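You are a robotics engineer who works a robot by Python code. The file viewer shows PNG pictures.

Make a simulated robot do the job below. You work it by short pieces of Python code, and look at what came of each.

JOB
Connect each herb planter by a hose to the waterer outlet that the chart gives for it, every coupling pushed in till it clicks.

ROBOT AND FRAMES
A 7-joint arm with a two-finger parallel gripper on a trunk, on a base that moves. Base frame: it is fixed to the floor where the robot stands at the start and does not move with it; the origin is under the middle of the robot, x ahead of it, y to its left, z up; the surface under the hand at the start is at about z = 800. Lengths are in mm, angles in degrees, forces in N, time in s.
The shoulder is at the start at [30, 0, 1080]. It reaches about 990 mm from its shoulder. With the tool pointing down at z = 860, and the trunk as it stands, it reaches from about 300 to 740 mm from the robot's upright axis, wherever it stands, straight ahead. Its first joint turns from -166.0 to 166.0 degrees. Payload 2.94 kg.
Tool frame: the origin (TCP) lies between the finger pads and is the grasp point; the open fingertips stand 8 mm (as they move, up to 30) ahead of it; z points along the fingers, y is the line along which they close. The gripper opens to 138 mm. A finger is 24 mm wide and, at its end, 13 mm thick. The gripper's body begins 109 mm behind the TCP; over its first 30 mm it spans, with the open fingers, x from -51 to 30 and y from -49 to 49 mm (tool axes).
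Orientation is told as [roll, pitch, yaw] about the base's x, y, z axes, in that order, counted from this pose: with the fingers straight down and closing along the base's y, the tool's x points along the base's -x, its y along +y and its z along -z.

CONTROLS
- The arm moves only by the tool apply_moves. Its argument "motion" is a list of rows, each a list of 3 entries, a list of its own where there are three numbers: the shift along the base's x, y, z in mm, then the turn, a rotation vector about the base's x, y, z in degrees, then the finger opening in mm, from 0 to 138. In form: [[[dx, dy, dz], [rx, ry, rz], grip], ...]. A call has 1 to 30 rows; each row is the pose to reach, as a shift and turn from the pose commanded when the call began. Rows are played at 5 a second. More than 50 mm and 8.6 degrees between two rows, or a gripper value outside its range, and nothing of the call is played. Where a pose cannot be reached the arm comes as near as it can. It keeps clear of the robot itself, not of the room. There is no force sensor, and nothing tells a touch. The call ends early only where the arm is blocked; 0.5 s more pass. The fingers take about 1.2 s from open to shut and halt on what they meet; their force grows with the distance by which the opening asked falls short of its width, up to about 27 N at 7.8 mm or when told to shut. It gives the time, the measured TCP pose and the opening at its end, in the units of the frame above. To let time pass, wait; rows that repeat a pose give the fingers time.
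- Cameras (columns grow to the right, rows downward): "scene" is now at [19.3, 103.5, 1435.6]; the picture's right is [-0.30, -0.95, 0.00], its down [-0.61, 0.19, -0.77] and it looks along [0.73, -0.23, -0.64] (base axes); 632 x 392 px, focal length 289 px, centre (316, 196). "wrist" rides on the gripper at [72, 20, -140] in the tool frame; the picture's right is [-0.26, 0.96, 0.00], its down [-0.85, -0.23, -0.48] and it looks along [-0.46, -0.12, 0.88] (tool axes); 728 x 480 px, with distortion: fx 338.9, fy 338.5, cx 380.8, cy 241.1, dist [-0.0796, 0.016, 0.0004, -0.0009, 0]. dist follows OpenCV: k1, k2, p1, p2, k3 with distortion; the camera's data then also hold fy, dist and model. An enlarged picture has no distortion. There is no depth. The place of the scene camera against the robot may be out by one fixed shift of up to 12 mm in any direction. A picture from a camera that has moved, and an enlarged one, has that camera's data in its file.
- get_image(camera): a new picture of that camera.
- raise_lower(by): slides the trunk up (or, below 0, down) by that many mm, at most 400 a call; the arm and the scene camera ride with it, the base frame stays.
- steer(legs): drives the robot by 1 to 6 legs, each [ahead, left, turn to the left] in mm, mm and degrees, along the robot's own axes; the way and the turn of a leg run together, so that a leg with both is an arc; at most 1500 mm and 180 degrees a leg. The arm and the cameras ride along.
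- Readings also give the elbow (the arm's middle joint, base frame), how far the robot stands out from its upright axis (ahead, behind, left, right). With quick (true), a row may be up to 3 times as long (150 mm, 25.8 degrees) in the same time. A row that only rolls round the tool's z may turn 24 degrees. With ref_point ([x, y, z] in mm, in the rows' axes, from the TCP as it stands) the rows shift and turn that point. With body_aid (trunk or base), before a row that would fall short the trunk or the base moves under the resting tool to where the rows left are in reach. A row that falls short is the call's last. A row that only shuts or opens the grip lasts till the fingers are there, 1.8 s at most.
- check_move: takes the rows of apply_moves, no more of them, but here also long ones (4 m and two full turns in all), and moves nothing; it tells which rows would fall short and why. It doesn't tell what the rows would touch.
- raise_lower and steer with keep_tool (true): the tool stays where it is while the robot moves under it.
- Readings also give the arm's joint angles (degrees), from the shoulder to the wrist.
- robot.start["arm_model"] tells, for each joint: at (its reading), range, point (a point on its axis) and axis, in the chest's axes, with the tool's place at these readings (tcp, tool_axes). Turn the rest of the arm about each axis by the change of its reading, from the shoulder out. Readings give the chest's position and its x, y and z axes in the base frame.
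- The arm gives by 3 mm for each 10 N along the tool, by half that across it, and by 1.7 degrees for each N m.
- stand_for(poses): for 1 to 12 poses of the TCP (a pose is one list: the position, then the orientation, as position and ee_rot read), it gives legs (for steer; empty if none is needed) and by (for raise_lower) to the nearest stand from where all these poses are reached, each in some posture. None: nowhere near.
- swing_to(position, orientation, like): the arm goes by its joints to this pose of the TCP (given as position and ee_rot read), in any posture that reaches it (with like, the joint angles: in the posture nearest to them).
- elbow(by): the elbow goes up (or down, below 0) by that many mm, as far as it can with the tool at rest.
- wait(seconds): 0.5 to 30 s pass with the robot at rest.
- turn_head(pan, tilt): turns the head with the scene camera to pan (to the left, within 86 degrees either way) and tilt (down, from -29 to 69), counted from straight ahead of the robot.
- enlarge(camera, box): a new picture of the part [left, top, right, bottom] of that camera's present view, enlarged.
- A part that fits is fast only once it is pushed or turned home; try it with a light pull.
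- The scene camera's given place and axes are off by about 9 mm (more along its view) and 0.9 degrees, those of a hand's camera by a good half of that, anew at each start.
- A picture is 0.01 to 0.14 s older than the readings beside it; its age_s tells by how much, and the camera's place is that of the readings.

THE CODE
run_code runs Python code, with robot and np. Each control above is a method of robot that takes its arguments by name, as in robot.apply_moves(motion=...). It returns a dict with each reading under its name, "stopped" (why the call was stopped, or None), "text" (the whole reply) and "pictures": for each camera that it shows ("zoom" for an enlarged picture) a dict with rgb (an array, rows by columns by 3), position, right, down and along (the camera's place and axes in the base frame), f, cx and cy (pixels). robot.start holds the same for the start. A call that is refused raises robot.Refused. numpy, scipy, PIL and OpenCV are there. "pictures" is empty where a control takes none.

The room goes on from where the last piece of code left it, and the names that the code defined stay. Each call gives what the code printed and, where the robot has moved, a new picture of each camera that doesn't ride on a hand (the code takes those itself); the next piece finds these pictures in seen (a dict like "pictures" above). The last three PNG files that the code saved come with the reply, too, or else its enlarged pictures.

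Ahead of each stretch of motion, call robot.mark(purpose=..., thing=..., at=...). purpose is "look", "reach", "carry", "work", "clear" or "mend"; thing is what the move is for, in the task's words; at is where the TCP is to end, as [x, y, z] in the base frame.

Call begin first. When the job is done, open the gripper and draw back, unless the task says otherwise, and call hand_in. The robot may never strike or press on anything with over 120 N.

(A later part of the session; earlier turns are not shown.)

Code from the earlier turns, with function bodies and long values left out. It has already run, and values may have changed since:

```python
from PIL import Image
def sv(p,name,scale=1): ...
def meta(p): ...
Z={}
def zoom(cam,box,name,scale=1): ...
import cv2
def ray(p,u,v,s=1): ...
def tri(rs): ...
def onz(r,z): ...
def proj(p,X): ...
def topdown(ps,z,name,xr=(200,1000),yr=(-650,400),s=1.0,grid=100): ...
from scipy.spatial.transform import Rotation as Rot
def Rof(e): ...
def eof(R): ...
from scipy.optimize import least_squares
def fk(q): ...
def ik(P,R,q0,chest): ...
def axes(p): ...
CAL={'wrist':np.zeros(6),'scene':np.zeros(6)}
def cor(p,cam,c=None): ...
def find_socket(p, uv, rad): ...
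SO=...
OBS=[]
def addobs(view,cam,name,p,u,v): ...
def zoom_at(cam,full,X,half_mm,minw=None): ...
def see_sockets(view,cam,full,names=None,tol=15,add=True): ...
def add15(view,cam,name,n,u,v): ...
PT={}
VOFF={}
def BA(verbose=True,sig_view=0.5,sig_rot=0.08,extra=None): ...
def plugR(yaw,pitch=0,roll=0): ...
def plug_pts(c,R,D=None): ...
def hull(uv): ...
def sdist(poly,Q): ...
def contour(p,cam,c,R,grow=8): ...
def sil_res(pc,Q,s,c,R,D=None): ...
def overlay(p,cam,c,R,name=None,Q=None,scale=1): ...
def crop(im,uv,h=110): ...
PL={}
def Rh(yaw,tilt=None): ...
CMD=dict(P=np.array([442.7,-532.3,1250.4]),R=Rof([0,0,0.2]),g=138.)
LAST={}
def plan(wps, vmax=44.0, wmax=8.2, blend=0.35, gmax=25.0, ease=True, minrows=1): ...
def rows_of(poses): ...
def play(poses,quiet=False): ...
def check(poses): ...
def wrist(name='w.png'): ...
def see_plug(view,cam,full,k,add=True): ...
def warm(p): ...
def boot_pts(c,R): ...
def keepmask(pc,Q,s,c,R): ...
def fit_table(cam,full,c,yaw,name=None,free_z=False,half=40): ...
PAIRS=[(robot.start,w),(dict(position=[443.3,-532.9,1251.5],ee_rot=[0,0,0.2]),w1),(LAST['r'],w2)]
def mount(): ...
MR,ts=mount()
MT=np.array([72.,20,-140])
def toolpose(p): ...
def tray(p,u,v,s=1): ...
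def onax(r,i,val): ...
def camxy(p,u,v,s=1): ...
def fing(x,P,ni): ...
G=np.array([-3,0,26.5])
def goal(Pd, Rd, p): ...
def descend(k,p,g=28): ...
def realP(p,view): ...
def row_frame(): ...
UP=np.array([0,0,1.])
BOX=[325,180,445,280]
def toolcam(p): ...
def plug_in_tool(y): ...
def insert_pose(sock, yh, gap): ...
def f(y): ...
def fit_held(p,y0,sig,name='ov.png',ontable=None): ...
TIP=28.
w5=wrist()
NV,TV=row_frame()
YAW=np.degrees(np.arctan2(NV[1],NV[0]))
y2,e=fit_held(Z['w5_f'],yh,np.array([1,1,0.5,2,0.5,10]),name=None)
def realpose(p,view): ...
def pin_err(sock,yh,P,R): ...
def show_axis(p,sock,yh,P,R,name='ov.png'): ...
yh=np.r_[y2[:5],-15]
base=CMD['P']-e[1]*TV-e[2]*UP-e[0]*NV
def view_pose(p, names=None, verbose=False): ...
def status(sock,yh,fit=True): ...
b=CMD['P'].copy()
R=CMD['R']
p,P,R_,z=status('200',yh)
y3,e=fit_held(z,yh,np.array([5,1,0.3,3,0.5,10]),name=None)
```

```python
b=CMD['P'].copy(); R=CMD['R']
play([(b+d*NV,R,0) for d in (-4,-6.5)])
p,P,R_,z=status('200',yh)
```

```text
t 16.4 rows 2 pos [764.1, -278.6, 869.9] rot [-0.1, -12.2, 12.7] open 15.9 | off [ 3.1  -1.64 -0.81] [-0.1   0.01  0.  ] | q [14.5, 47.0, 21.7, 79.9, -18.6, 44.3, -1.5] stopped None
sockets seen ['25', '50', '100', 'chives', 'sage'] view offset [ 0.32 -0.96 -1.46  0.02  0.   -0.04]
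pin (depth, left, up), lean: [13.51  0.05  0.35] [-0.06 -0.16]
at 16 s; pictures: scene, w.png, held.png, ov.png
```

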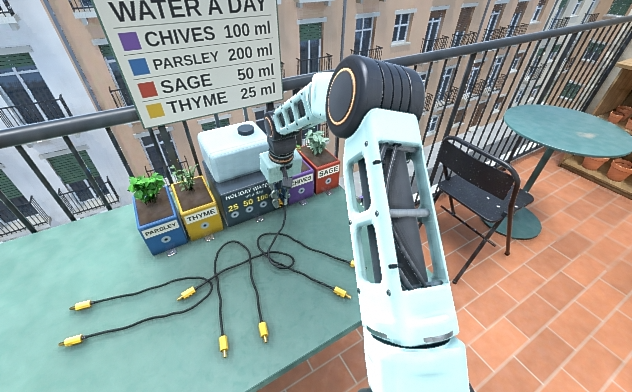

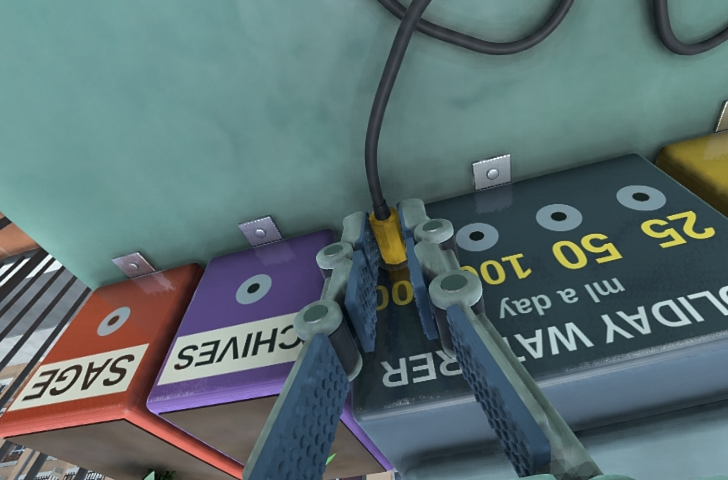

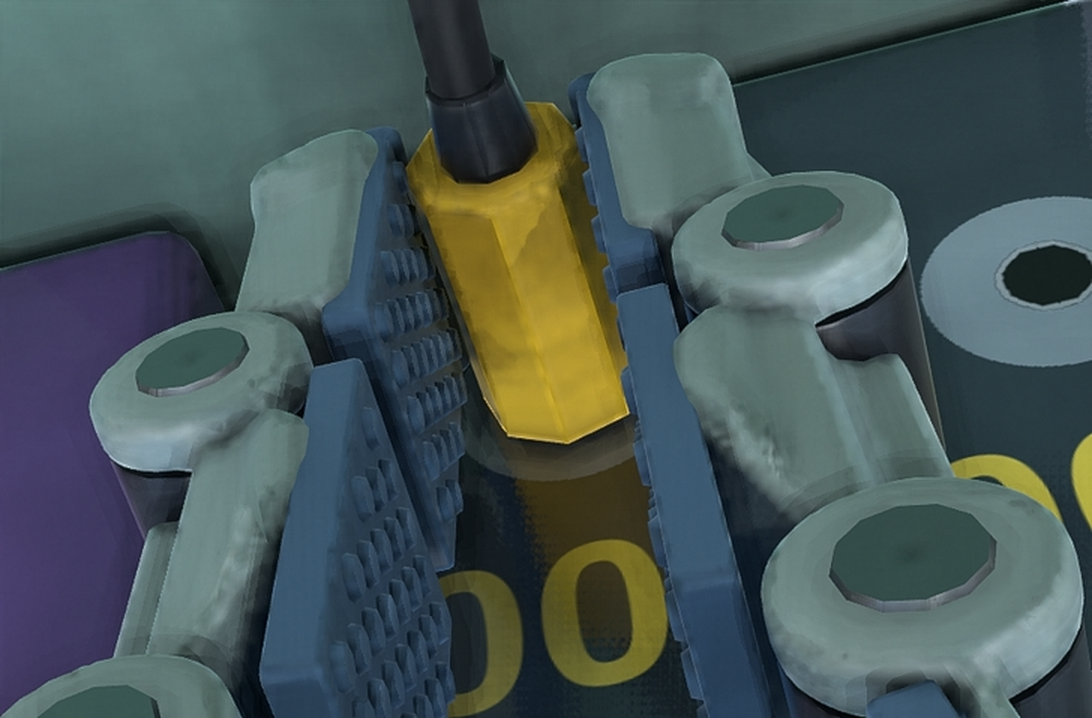

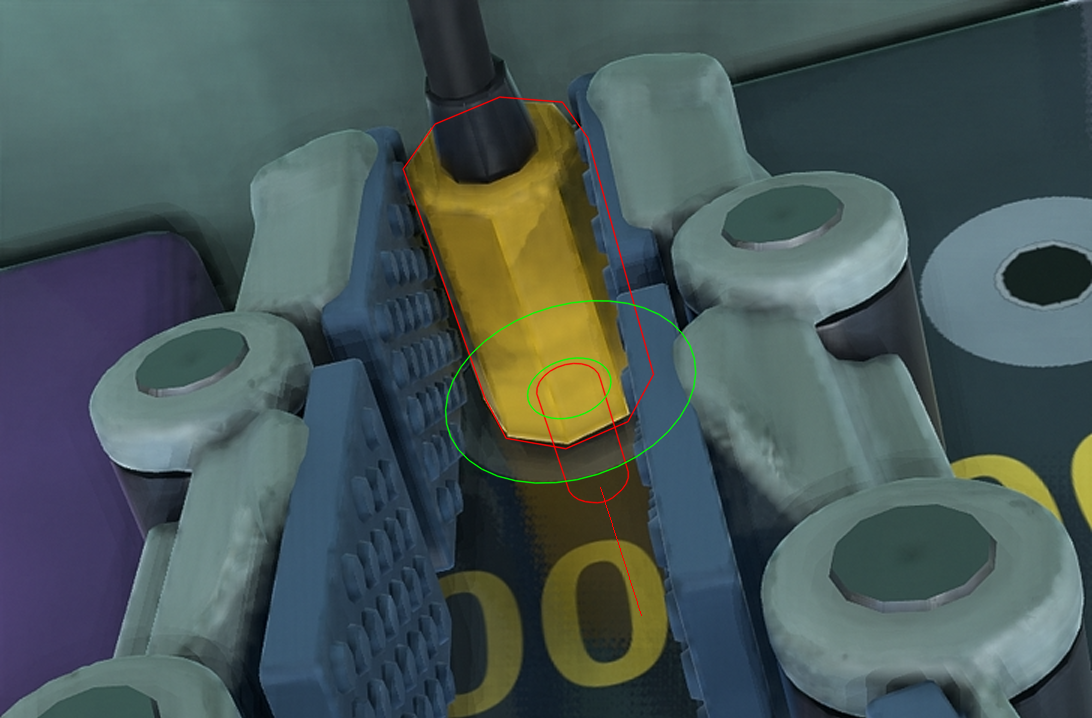

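```python
b=CMD['P'].copy(); R=CMD['R']
play([(b-3*NV,R,0)])
p,P,R_,z=status('200',yh)
```

```text
t 17.0 rows 1 pos [763.8, -278.5, 869.7] rot [0.0, -12.7, 12.8] open 15.9 | off [ 5.73 -0.89 -1.01] [ 0.1  -0.45  0.12] | q [14.7, 46.5, 21.6, 80.9, -18.6, 43.2, -1.3] stopped None
sockets seen ['25', '50', '100', 'chives', 'sage'] view offset [-0.37  0.22  0.29 -0.   -0.01  0.05]
pin (depth, left, up), lean: [13.43  0.13  0.48] [-0.08  0.43]
at 17 s; pictures: scene, w.png, held.png, ov.png
```

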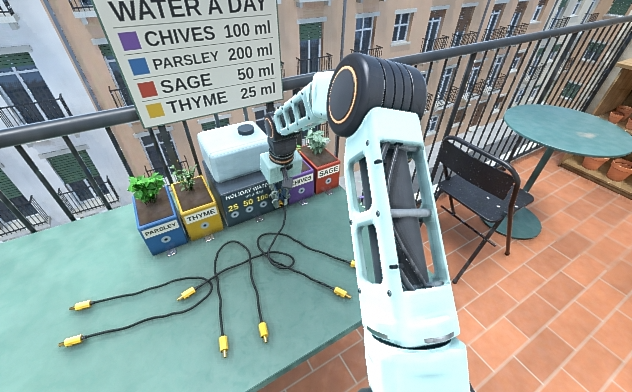

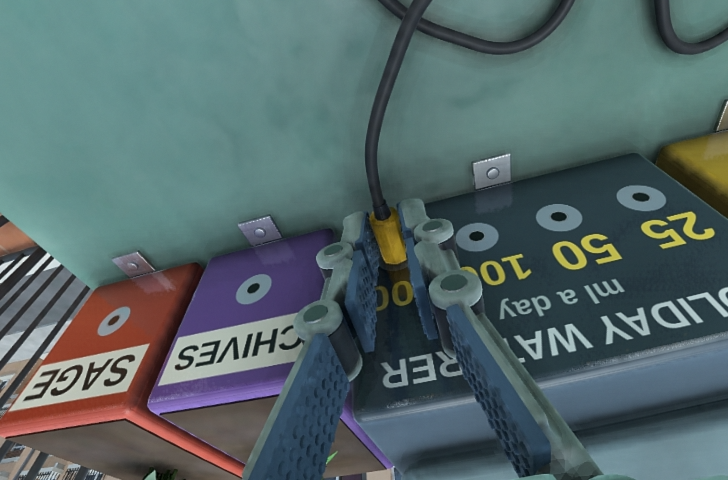

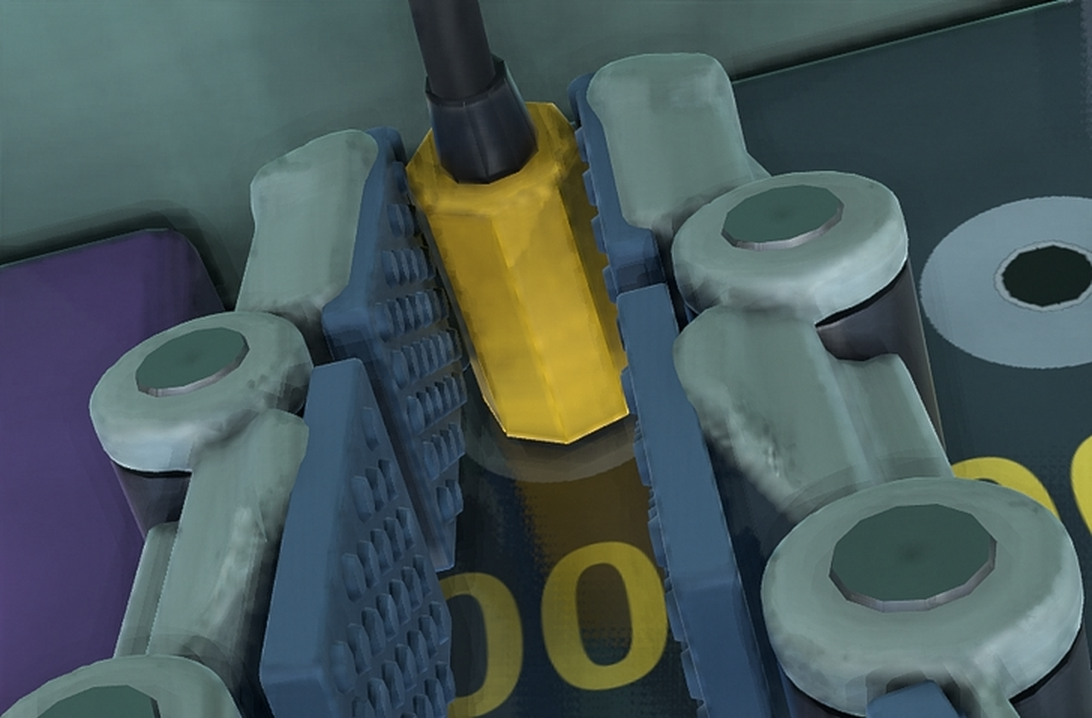

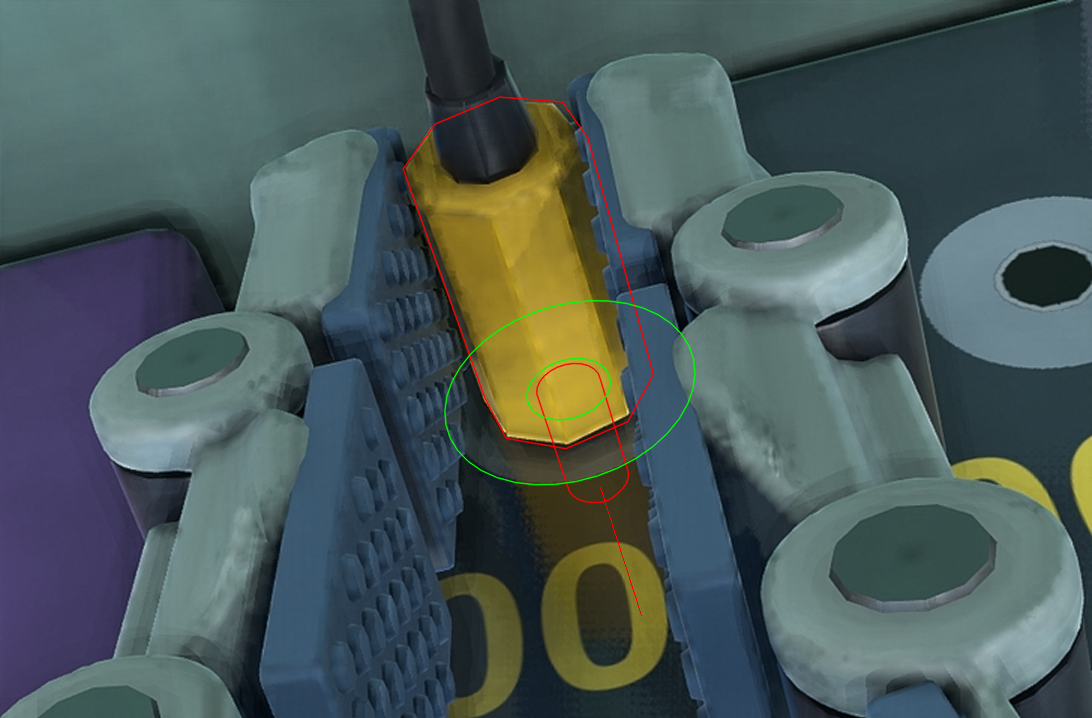

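```python
S=seen['scene']
for k in ['B2','A1','A2','C1','C2','D1']:
    c=PT[k+'c'] if k+'c' in PT else PL[k][:3]
    x,e,im=fit_table('scene',S,c[:2],PL[k][3]); PL[k]=x; print(k,x,round(e,2))
def release(relax,g=34):
    b=CMD['P']+relax*NV; R=CMD['R']
    robot.mark(purpose='clear',thing='hose coupling',at=(b-55*R[:,2]).tolist())
    play([(b,R,0),(b,R,g)])
def to_hover(k,via=None,g=40,h=65,yaw=None):
    x=PL[k]; R=Rh(x[3] if yaw is None else yaw); Pg=x[:3]-R@G; hv=Pg-R[:,2]*h
    wps=[(CMD['P']-CMD['R'][:,2]*70-8*NV,CMD['R'],g)]+(via or [])+[(hv+25*UP,R,g),(hv,R,g)]
    ps=plan(wps,blend=0.45); check(ps)
    robot.mark(purpose='reach',thing='hose coupling',at=Pg.tolist())
    return ps
release(4.)
ps=to_hover('B2'); play(ps); wv=wrist()
x,e,im=fit_table('wrist',wv,PL['B2'][:2],PL['B2'][3],'ov.png',half=25); print(x,e); PL['B2']=x
zoom('scene',[215,180,345,290],'s',1.5)
```

```text
B2 [556.2   -3.96 808.4  117.77   4.98 -16.23] 0.24
A1 [597.22 225.8  808.4   90.6   -0.38 -17.29] 0.2
A2 [513.22 223.66 808.4   90.56  -0.55 -13.69] 0.2
C1 [409.41 -74.02 808.4  182.17   2.13  17.26] 0.26
C2 [ 412.55 -158.47  808.4   181.15    1.86  -21.41] 0.21
D1 [ 446.4  -351.92  808.4  -139.85    2.49    9.2 ] 0.27
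t 17.8 rows 2 pos [761.4, -279.8, 869.9] rot [0.1, -12.3, 12.6] open 34.3 | off [-0.58 -3.05 -0.81] [ 0.11 -0.04 -0.05] | q [14.9, 46.7, 21.8, 80.5, -18.4, 44.1, -1.7] stopped None
every row is in reach
t 21.5 rows 17 pos [565.6, -24.9, 896.1] rot [0.1, -11.8, 117.8] open 39.9 | off [-0.83 -1.51 -1.18] [-0.22 -0.01  0.05] | q [13.3, 45.9, 53.9, 96.7, -29.2, 55.3, -69.8] stopped None
[558.51  -4.62 808.4  114.26  -0.63 -17.94] 0.08776496601548427
at 21 s; pictures: scene, w.png, ov.png, s.png
```

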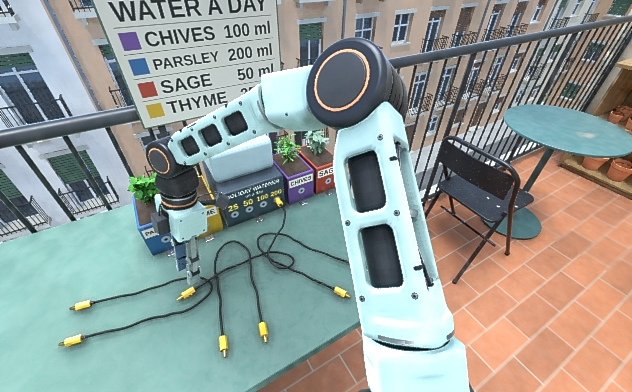

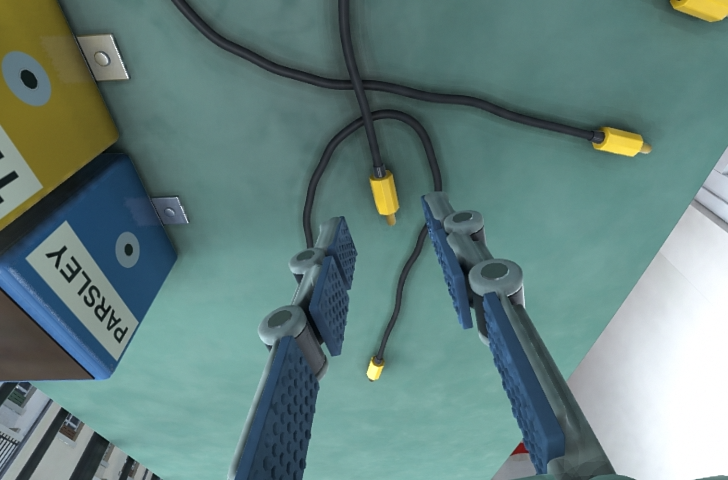

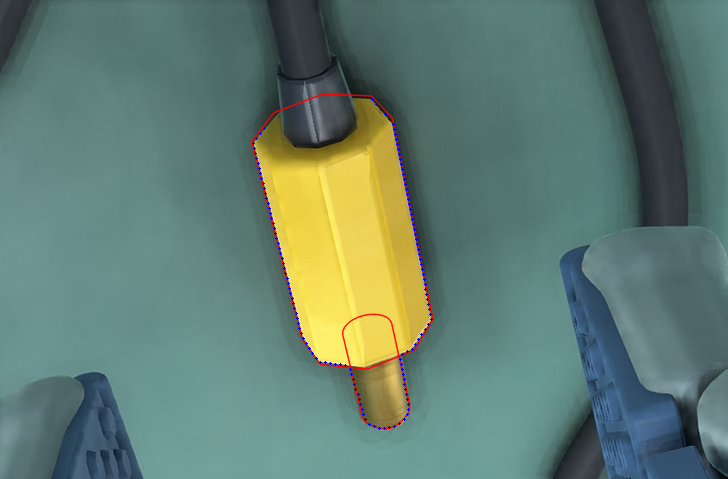

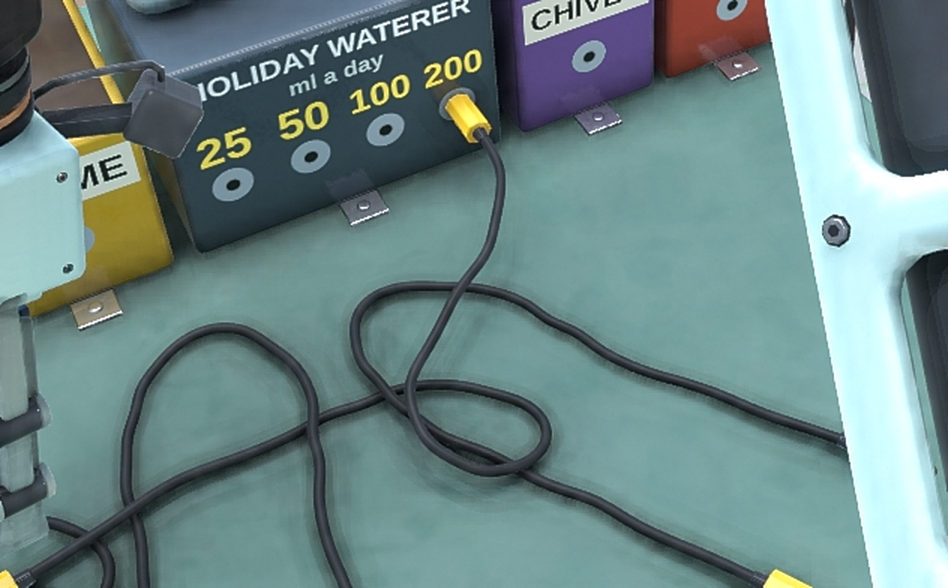

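```python
PAIRS.append((LAST['r'],wv))
print(see_sockets('v6','wrist',wv,names=['thyme','parsley']))
for k in ['A1']:
    x,e,im=see_plug('v6','wrist',wv,k); print(k,x,e,PT[k+'c'])
x,e,im=see_plug('v6','wrist',wv,'C1'); print('C1',x,e)
x,e,im=see_plug('v1','scene',seen['scene'],'C1'); print('C1',x,e)
s=BA(extra=fing,sig_view=0.8,sig_rot=0.1); NV,TV=row_frame(); YAW=np.degrees(np.arctan2(NV[1],NV[0])); print(YAW)
P,R=realpose(wv,'v6'); print(P,toolpose(wv)[0],LAST['r']['position'],CMD['P'])
def in_view(full,view):
    # picture with its pose replaced by the refined one
    o=VOFF[(view,'wrist')]; return o
x,e,im=fit_table('wrist',wv,PL['B2'][:2],PL['B2'][3],half=25,free_z=True); print(x,e)
x,e,im=fit_table('wrist',wv,PL['B2'][:2],PL['B2'][3],'ov.png',half=25); print(x,e)
```

```text
{'thyme': array([-2.2, -1.2]), 'parsley': array([-1.8, -1.1])}
code17:12: RuntimeWarning: Mean of empty slice.
  m=onz(ray(pc,*Q0.mean(0)),c[2]); best=None
numpy/_core/_methods.py:136: RuntimeWarning: invalid value encountered in divide
  ret = um.true_divide(
Traceback (most recent call last):
  File "code33", line 4, in <module>
    x,e,im=see_plug('v6','wrist',wv,k); print(k,x,e,PT[k+'c'])
           ~~~~~~~~^^^^^^^^^^^^^^^^^^^
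  File "code16", line 4, in see_plug
    x,e,im=fit_table(cam,full,PL[k][:3],PL[k][3],half=22 if cam=='wrist' else 40)
           ~~~~~~~~~^^^^^^^^^^^^^^^^^^^^^^^^^^^^^^^^^^^^^^^^^^^^^^^^^^^^^^^^^^^^^
  File "code17", line 14, in fit_table
    x=least_squares(mk(Q0),np.r_[m[:2]-3*plugR(yaw)[:2,0],c[2],yaw,0,10],loss='soft_l1',f_scale=0.3).x
      ~~~~~~~~~~~~~^^^^^^^^^^^^^^^^^^^^^^^^^^^^^^^^^^^^^^^^^^^^^^^^^^^^^^^^^^^^^^^^^^^^^^^^^^^^^^^^^
ValueError: Initial guess is outside of provided bounds
at 21 s; pictures: 165_zoom.png, 166_zoom.png, 167_zoom.png
```

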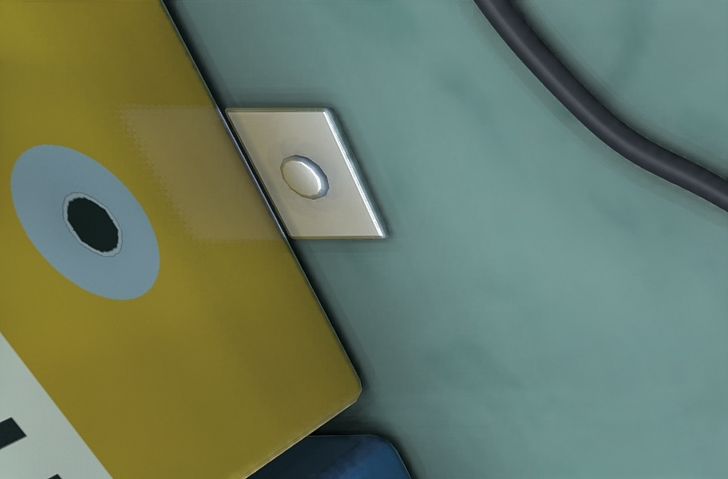

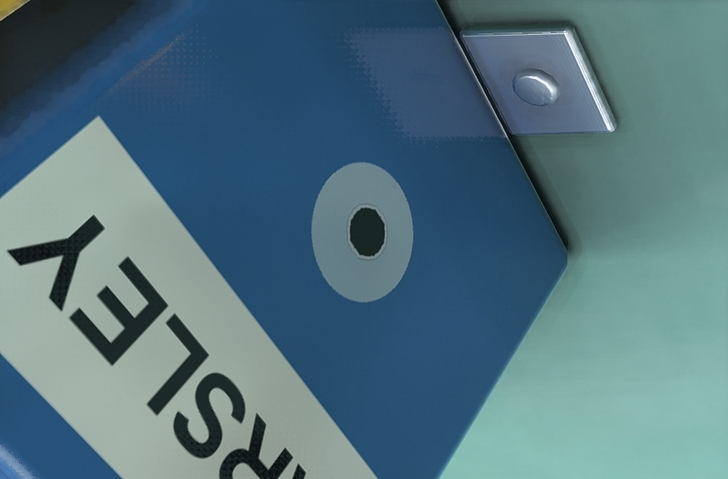

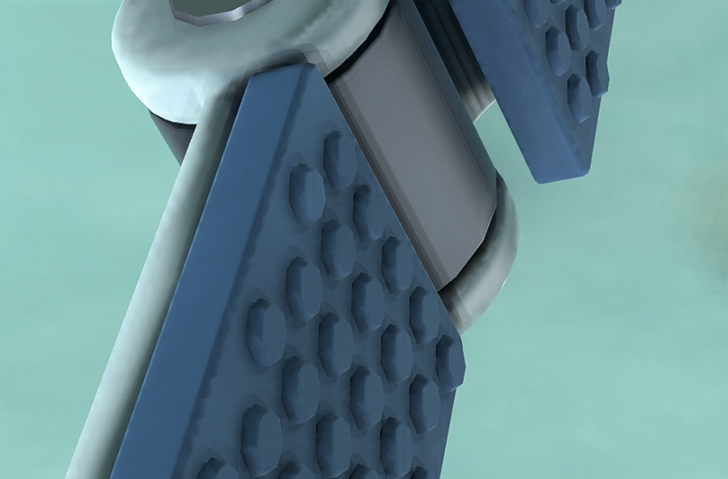

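```python
x,e,im=see_plug('v6','wrist',wv,'A2'); print('A2',x,e,PT['A2c'])
x,e,im=see_plug('v6','wrist',wv,'C1'); print('C1',x,e)
x,e,im=see_plug('v1','scene',seen['scene'],'C1'); print('C1',x,e)
s=BA(extra=fing,sig_view=0.8,sig_rot=0.1); NV,TV=row_frame(); YAW=np.degrees(np.arctan2(NV[1],NV[0])); print(YAW)
P,R=realpose(wv,'v6'); print(P,toolpose(wv)[0],LAST['r']['position'],CMD['P'])
x,e,im=fit_table('wrist',wv,PL['B2'][:2],PL['B2'][3],half=25,free_z=True); print(x,e)
x,e,im=fit_table('wrist',wv,PL['B2'][:2],PL['B2'][3],'ov.png',half=25); print(x,e)
```

```text
A2 [515.82 221.55 808.4   92.38  -0.82 -21.35] 0.14576863512928367 [513.42 224.04 808.06]
C1 [412.03 -74.76 808.4  181.44  -0.63 -20.36] 0.11594979719433277
C1 [409.48 -73.99 808.4  182.08   1.58  17.04] 0.27059786938058544
wrist [-4.59 -6.42  4.24  0.16  0.2   0.34] sd [0.43 0.44 0.67 0.09 0.09 0.1 ]
scene [-5.28  4.45 -9.97 -0.52  0.88  0.13] sd [1.67 2.7  1.25 0.17 0.13 0.13]
100 [ 776.8  -228.74  844.77] [0.81 0.67 0.92]
200 [ 786.49 -272.71  844.83] [0.85 0.67 0.92]
25 [ 757.26 -140.92  844.87] [0.7  0.67 0.88]
50 [ 767.02 -184.83  844.78] [0.76 0.67 0.91]
A1c [597.9  226.29 807.65] [0.84 0.99 1.02]
A2c [514.02 224.23 807.63] [0.82 0.94 0.99]
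B1c [650.96  10.29 807.88] [0.68 0.74 1.1 ]
B2c [555.96  -2.71 807.93] [0.57 0.63 0.99]
C1boot [432.48 -72.95 807.62] [0.59 0.67 1.22]
C1c [410.11 -73.9  807.52] [0.65 0.63 1.03]
C1tip [382.23 -74.49 808.17] [0.58 0.7  1.26]
C2boot [ 435.6  -157.74  808.28] [0.59 0.61 1.26]
C2tip [ 385.39 -158.55  808.25] [0.57 0.66 1.32]
chives [ 805.35 -358.1   844.86] [0.96 0.72 0.92]
parsley [716.17  44.85 844.78] [0.72 0.79 0.89]
sage [ 827.68 -458.63  844.84] [1.1  0.8  0.92]
sc_chi [ 796.29 -360.4   803.21] [1.8  0.96 1.81]
sc_sage [ 817.72 -460.62  803.91] [2.2  1.29 2.07]
sc_thyme [728.92 -57.61 803.63] [0.96 0.69 1.33]
sc_wat [ 762.74 -209.15  802.98] [1.4  0.73 1.55]
thyme [738.46 -55.55 844.78] [0.73 0.66 0.91]
res rms 0.11916116145872674 max 0.6421000501202343 C1boot
('v1', 'scene') [-0.03 -0.07 -0.03 -0.01  0.02  0.01]
('v1', 'wrist') [-0.46 -0.    0.02  0.07 -0.07  0.11]
('v2', 'wrist') [ 0.43  0.12  0.41  0.01  0.05 -0.06]
('v3', 'wrist') [-0.97 -0.68  0.    0.02 -0.06 -0.01]
('v5', 'wrist') [ 0.5   0.44 -0.29 -0.02  0.02  0.05]
('v6', 'wrist') [ 0.67  0.42  0.13 -0.04  0.05 -0.02]
12.483659975035385
[566.38 -23.13 895.63] [567.26 -23.45 895.34] [565.6, -24.9, 896.1] [566.43 -23.39 897.28]
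[558.1   -3.46 806.99 114.3   -0.22 -18.33] 0.06470523366606344
[558.4   -4.28 808.4  114.3   -0.89 -16.51] 0.07445030899941217
at 21 s; pictures: ov.png
```

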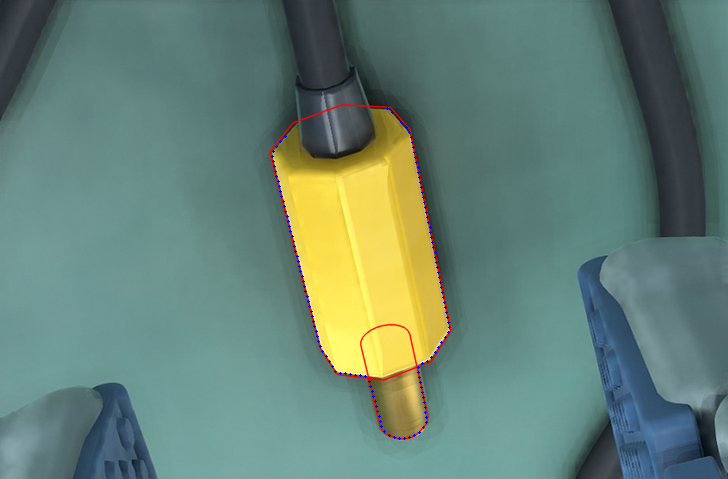

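```python
ZP=807.8; G=np.array([-3.5,0,26.]); CMD['P']=CMD['P']+np.array([0.3,-0.9,-1.6])
def grasp(k,p,g=28):
    x,e,im=fit_table('wrist',p,PL[k][:2],PL[k][3],half=25); assert e<0.3,e; PL[k]=x
    Rd=Rh(x[3]); Pd=x[:3]-Rd@G; Pa,Ra=toolpose(p)
    Pc=Pd+0.5*(CMD['P']-Pa)*np.array([1,1,0.3]); Rc=Rd
    robot.mark(purpose='reach',thing='hose coupling',at=Pd.tolist())
    ps=plan([(Pc-Rc[:,2]*25,Rc,g+4),(Pc,Rc,g)],vmax=25); play(ps+[(Pc,Rc,0)])
    q=wrist(); z=zoom('wrist',BOX,'held',1.5)
    Pq,Rq=toolpose(q); Pq=Pq.copy(); Pq[2]=np.mean([Pq[2],Pq[2],LAST['r']['position'][2]-0.9,CMD['P'][2]])
    y,e=fit_held(z,np.r_[G,0,0,x[5]],np.array([5,2,5,3,0.5,20]),ontable=(Pq,Rq)); print('want',Pd,'is',toolpose(q)[0],'in hand',y,e)
    return y
yh=grasp('B2',wv)
```

```text
t 23.5 rows 5 pos [563.4, -11.1, 835.5] rot [0.2, -12.0, 114.0] open 15.7 | off [1.79 1.28 2.95] [-0.08  0.18 -0.21] | q [8.7, 50.4, 48.3, 98.3, -32.3, 47.2, -64.1] stopped None
want [561.87 -11.96 832.5 ] is [563.92 -11.32 834.38] in hand [ -2.89   0.3   27.27  -1.41   0.26 -12.92] 0.0921618509566572
at 24 s; pictures: scene, w.png, held.png, ov.png
```

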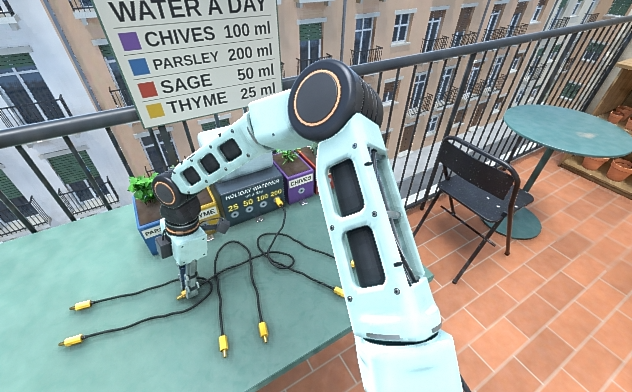

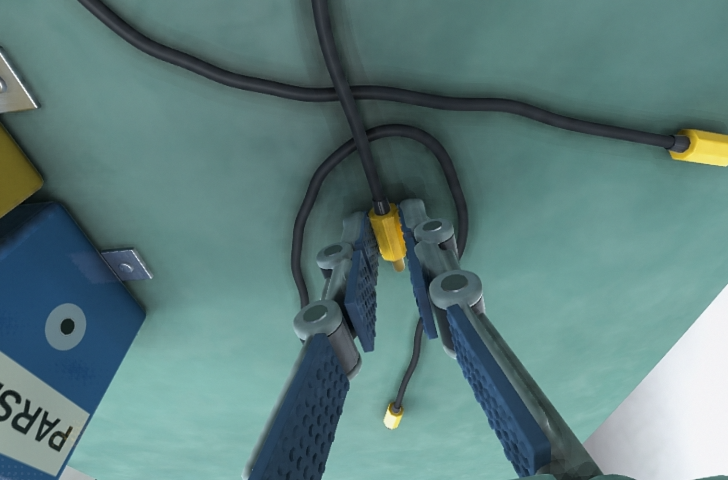

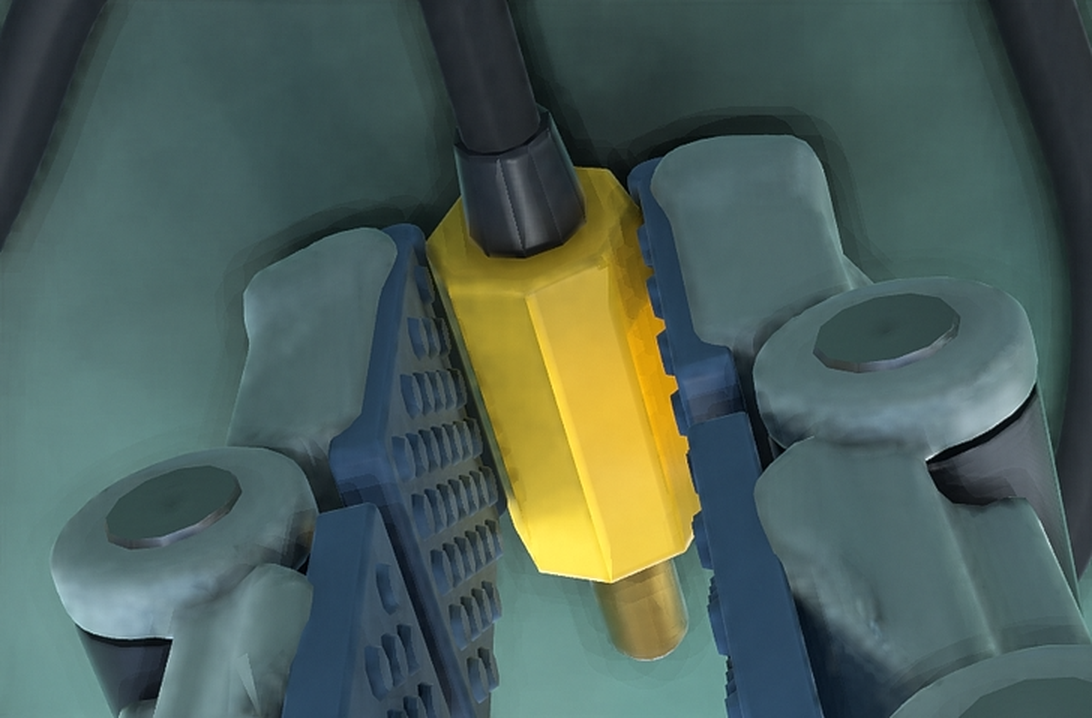

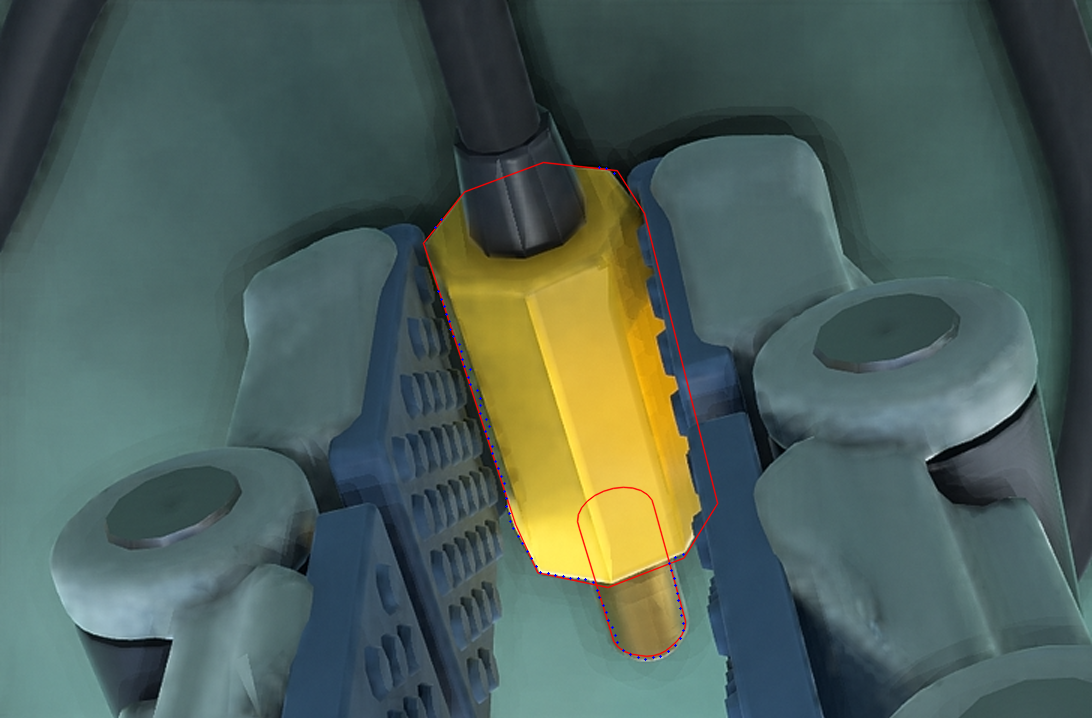

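```python
VN=[6]
def carry(sock,yh,mid=None,lift=55,turn=None):
    y=yh.copy(); y[3]*=0.5; y[4]*=0.5
    Pd,Rd=insert_pose(sock,y,9); P0=CMD['P']; R0_=CMD['R']
    wps=[(P0+lift*UP,R0_,0)]+(mid(Pd,Rd) if mid else [])+[(Pd-38*NV+22*UP,Rd,0),(Pd-16*NV+1*UP,Rd,0),(Pd,Rd,0)]
    ps=plan(wps,vmax=32,blend=0.45); print(len(ps))
    return ps,Pd
def go_carry(sock,ps,Pd,label):
    robot.mark(purpose='carry',thing=label,at=Pd.tolist())
    play(ps)
def aim(sock,yh,fit=True,manual=None):
    p=wrist(); z=zoom('wrist',[325,190,460,310],'held',1.5); PAIRS.append((LAST['r'],p))
    P,R=view_pose(p,[k for k in SO if k!=sock and k not in DONE],True)
    y=yh
    if fit:
        y,e=fit_held(z,yh,np.array([1,1,0.5,1.5,0.5,10]),name=None); print('in hand',yh,'->',y,round(e,2))
    print('pin (depth, left, up), lean:',*pin_err(sock,y,P,R)); show_axis(z,sock,y,P,R)
    return y,P,R
DONE=['200']
ps,Pd=carry('parsley',yh); check(ps); go_carry('parsley',ps,Pd,'hose coupling to parsley planter')
y,P,R=aim('parsley',yh)
```

```text
17
every row is in reach
t 27.5 rows 17 pos [672.2, 33.3, 871.4] rot [-0.1, -12.0, 13.3] open 15.7 | off [ 0.3  -1.34  0.53] [-0.07 -0.15  0.09] | q [-21.4, 45.3, 15.4, 81.1, -20.8, 45.0, 31.8] stopped None
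sockets seen ['thyme', '25', '50', '100'] view offset [ 0.2  -0.77  1.19  0.05  0.07  0.02]
in hand [ -2.89   0.3   27.27  -1.41   0.26 -12.92] -> [-2.94  0.52 27.26 -1.32  0.35 -8.46] 0.11
pin (depth, left, up), lean: [-9.39 -1.55  1.1 ] [-0.47  0.32]
at 28 s; pictures: scene, w.png, held.png, ov.png
```

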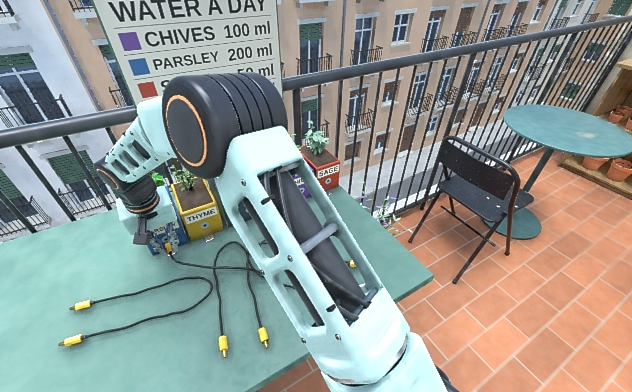

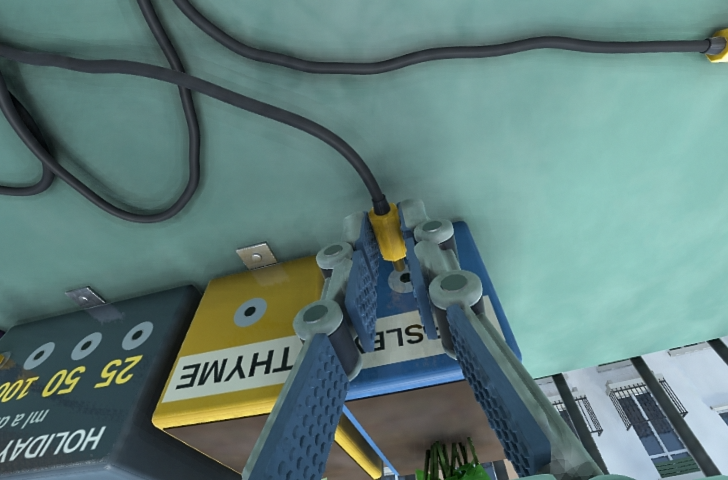

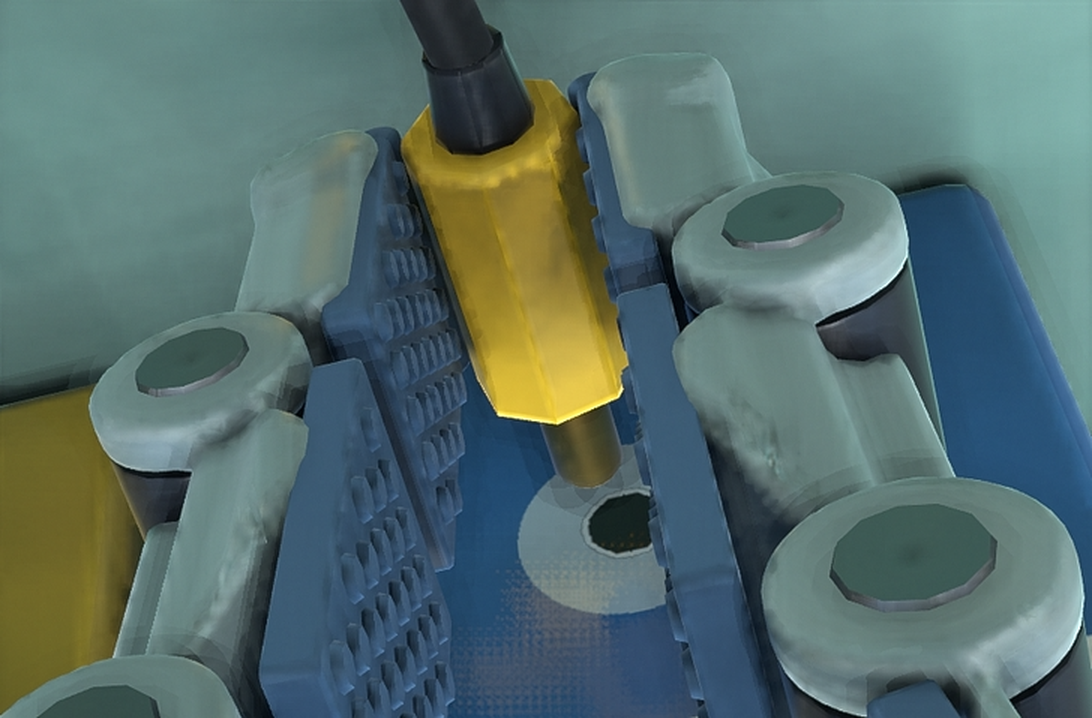

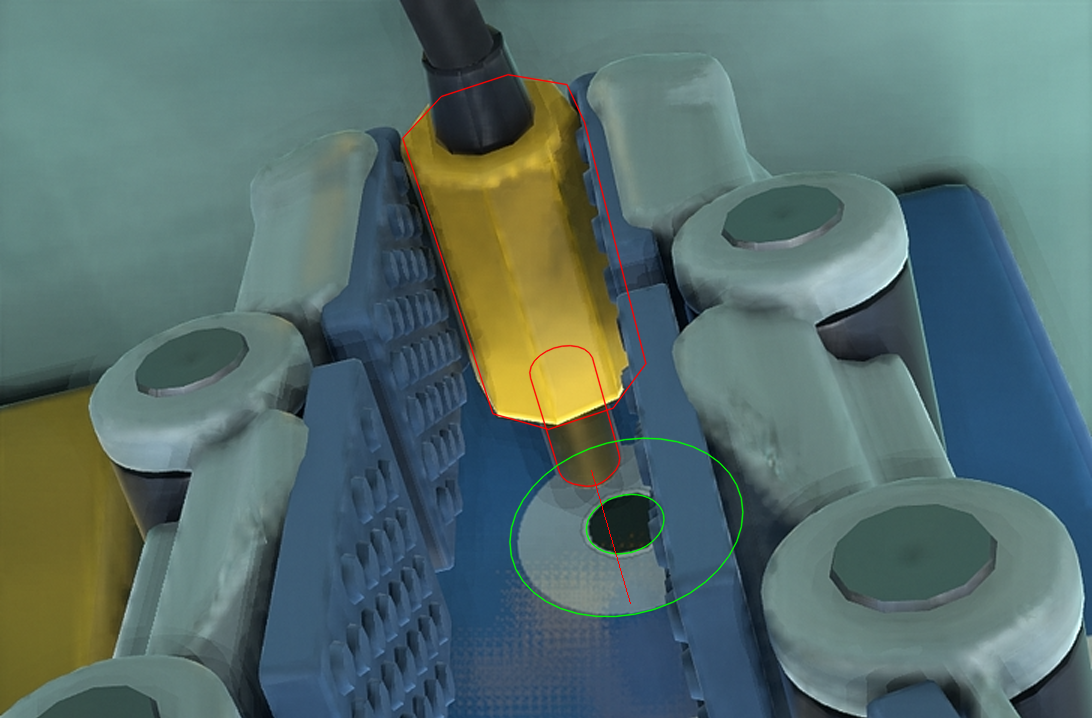

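```python
def depth(sock,y,save=False):
    p=wrist(None); P,R=view_pose(p,[k for k in SO if k!=sock and k not in DONE]); e,a=pin_err(sock,y,P,R)
    z=robot.enlarge(camera='wrist',box=[325,190,460,310])['pictures']['zoom']
    if save: show_axis(z,sock,y,P,R,save)
    print('   pin (depth, left, up), lean:',e,a); return e
def insert(sock,y,P,R,label,dl=0.,du=0.):
    e,_=pin_err(sock,y,P,R); base=CMD['P']-(e[1]-dl)*TV-(e[2]-0.3-du)*UP-e[0]*NV; Rc=CMD['R']
    robot.mark(purpose='work',thing=label,at=(base+13.5*NV).tolist())
    play([(base+d*NV,Rc,0) for d in (-5,-1.5,2,5)])
    e=depth(sock,y,'a.png')
    if e[0]<2.2 or np.abs(e[1:]).max()>1.6: print('NOT IN'); return False
    play([(base+d*NV,Rc,0) for d in (9,13,16.5,19)])
    e=depth(sock,y,'b.png')
    if e[0]<12.5: print('NOT HOME'); return False
    play([(base+d*NV,Rc,0) for d in (14,9.5)])
    e2=depth(sock,y,'c.png')
    ok=e2[0]>e[0]-0.7; print('holds' if ok else 'CAME OUT'); return ok
yh=y
ok=insert('parsley',y,P,R,'hose coupling into parsley planter',dl=0.3)
```

```text
t 28.7 rows 4 pos [685.1, 38.9, 871.5] rot [-0.1, -11.6, 13.1] open 15.7 | off [-0.44 -0.66  1.43] [-0.16  0.24 -0.11] | q [-21.6, 47.7, 15.4, 76.6, -20.6, 47.4, 30.9] stopped None
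   pin (depth, left, up), lean: [ 4.66  0.02 -0.47] [-0.69 -0.15]
t 30.0 rows 4 pos [695.3, 41.3, 872.1] rot [-0.2, -11.2, 13.2] open 15.7 | off [-3.91 -1.28  2.03] [-0.34  0.61 -0.03] | q [-21.6, 49.7, 15.6, 72.7, -20.3, 49.6, 29.7] stopped None
   pin (depth, left, up), lean: [14.89  0.29 -0.29] [-0.59 -0.46]
t 30.7 rows 2 pos [694.8, 41.1, 871.9] rot [0.0, -12.3, 13.2] open 15.7 | off [4.86 0.57 1.83] [ 0.1  -0.42  0.01] | q [-21.7, 48.4, 15.2, 75.1, -20.7, 47.3, 30.5] stopped None
   pin (depth, left, up), lean: [14.99  0.24  0.27] [-0.66  0.61]
holds
at 31 s; pictures: scene, a.png, b.png, c.png
```

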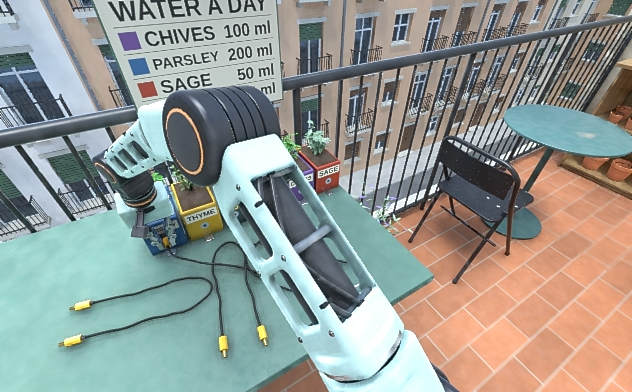

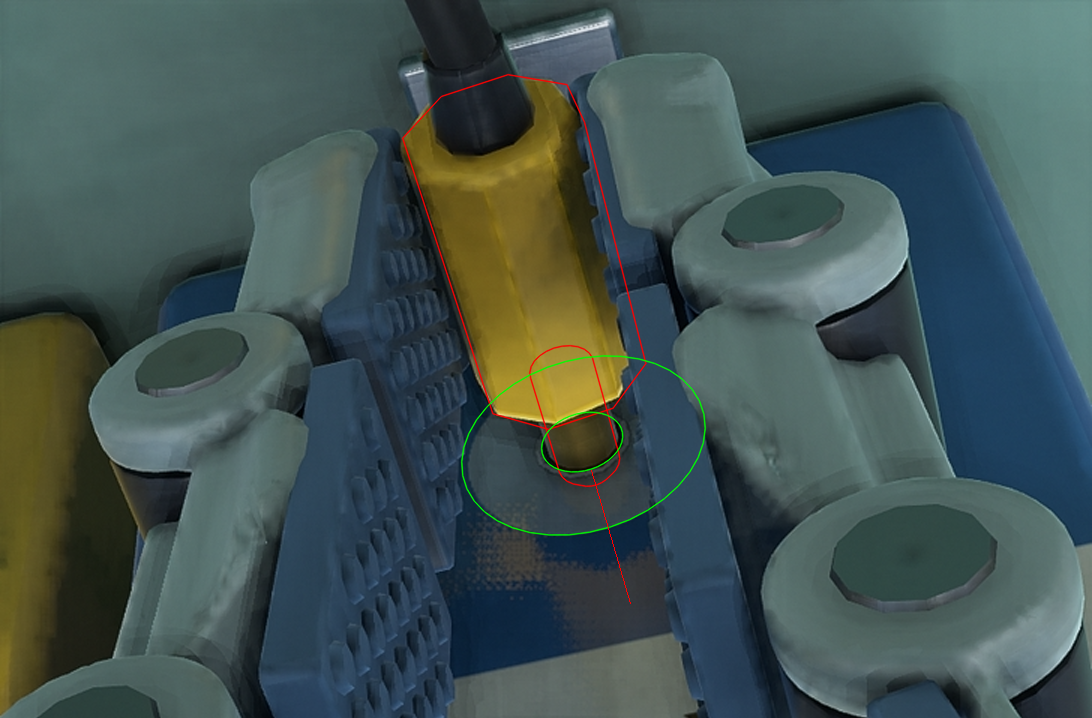

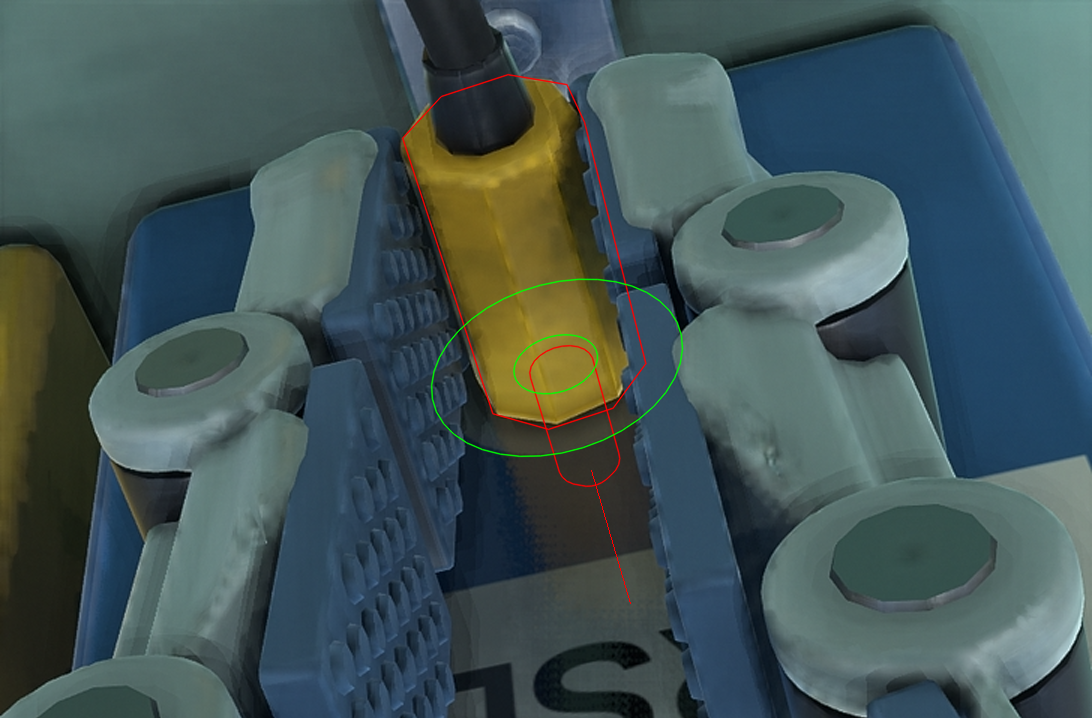

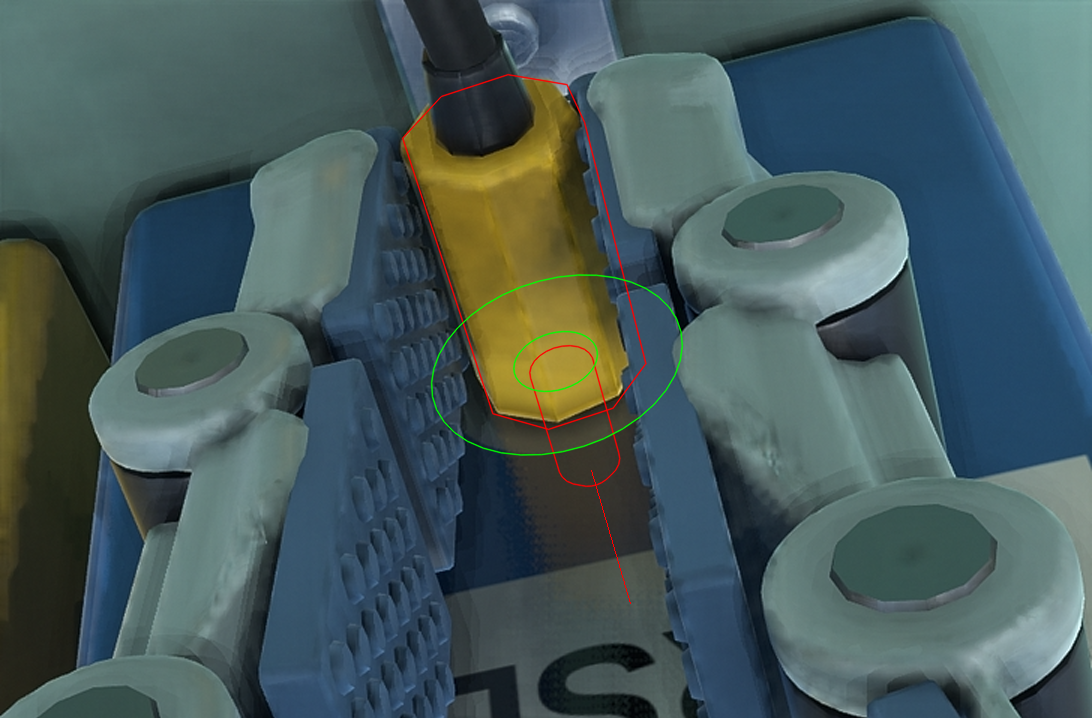

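```python
DONE.append('parsley')
S=seen['scene']
def refit_scene(keys):
    for k in keys:
        try:
            x,e,im=fit_table('scene',seen['scene'],PL[k][:2],PL[k][3]); print(k,x,round(e,2))
            if e<0.45: PL[k]=x
        except Exception as ex: print(k,'not seen',type(ex).__name__)
refit_scene(['C1','C2','A1','A2'])
release(4.5)
ps=to_hover('C2'); print(len(ps)); play(ps); wv=wrist()
x,e,im=fit_table('wrist',wv,PL['C2'][:2],PL['C2'][3],'ov.png',half=25); print(x,e); PL['C2']=x
zoom('scene',[140,195,270,290],'s',1.5)
```

```text
C1 [410.03 -73.41 807.8  182.12   1.25  17.85] 0.25
C2 [ 406.95 -154.97  807.8   186.59    1.12  -18.73] 0.21
A1 [597.85 226.16 807.8   90.3   -0.68 -17.38] 0.22
A2 [513.89 224.01 807.8   90.64  -0.42 -12.88] 0.2
t 31.4 rows 2 pos [695.2, 41.7, 871.7] rot [0.2, -11.9, 13.1] open 33.6 | off [0.87 0.2  1.63] [ 0.2   0.02 -0.05] | q [-21.5, 48.9, 15.5, 74.1, -20.3, 48.1, 30.0] stopped None
every row is in reach
25
t 36.8 rows 25 pos [430.4, -152.2, 898.2] rot [0.0, -12.0, -173.3] open 39.7 | off [1.26 0.21 2.12] [-0.   -0.    0.11] | q [37.5, 40.0, 72.4, 123.1, -37.4, 61.4, -129.1] stopped None
[ 408.54 -154.73  807.8   186.53   -0.13  -14.5 ] 0.07597843116725282
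at 37 s; pictures: scene, w.png, ov.png, s.png
```

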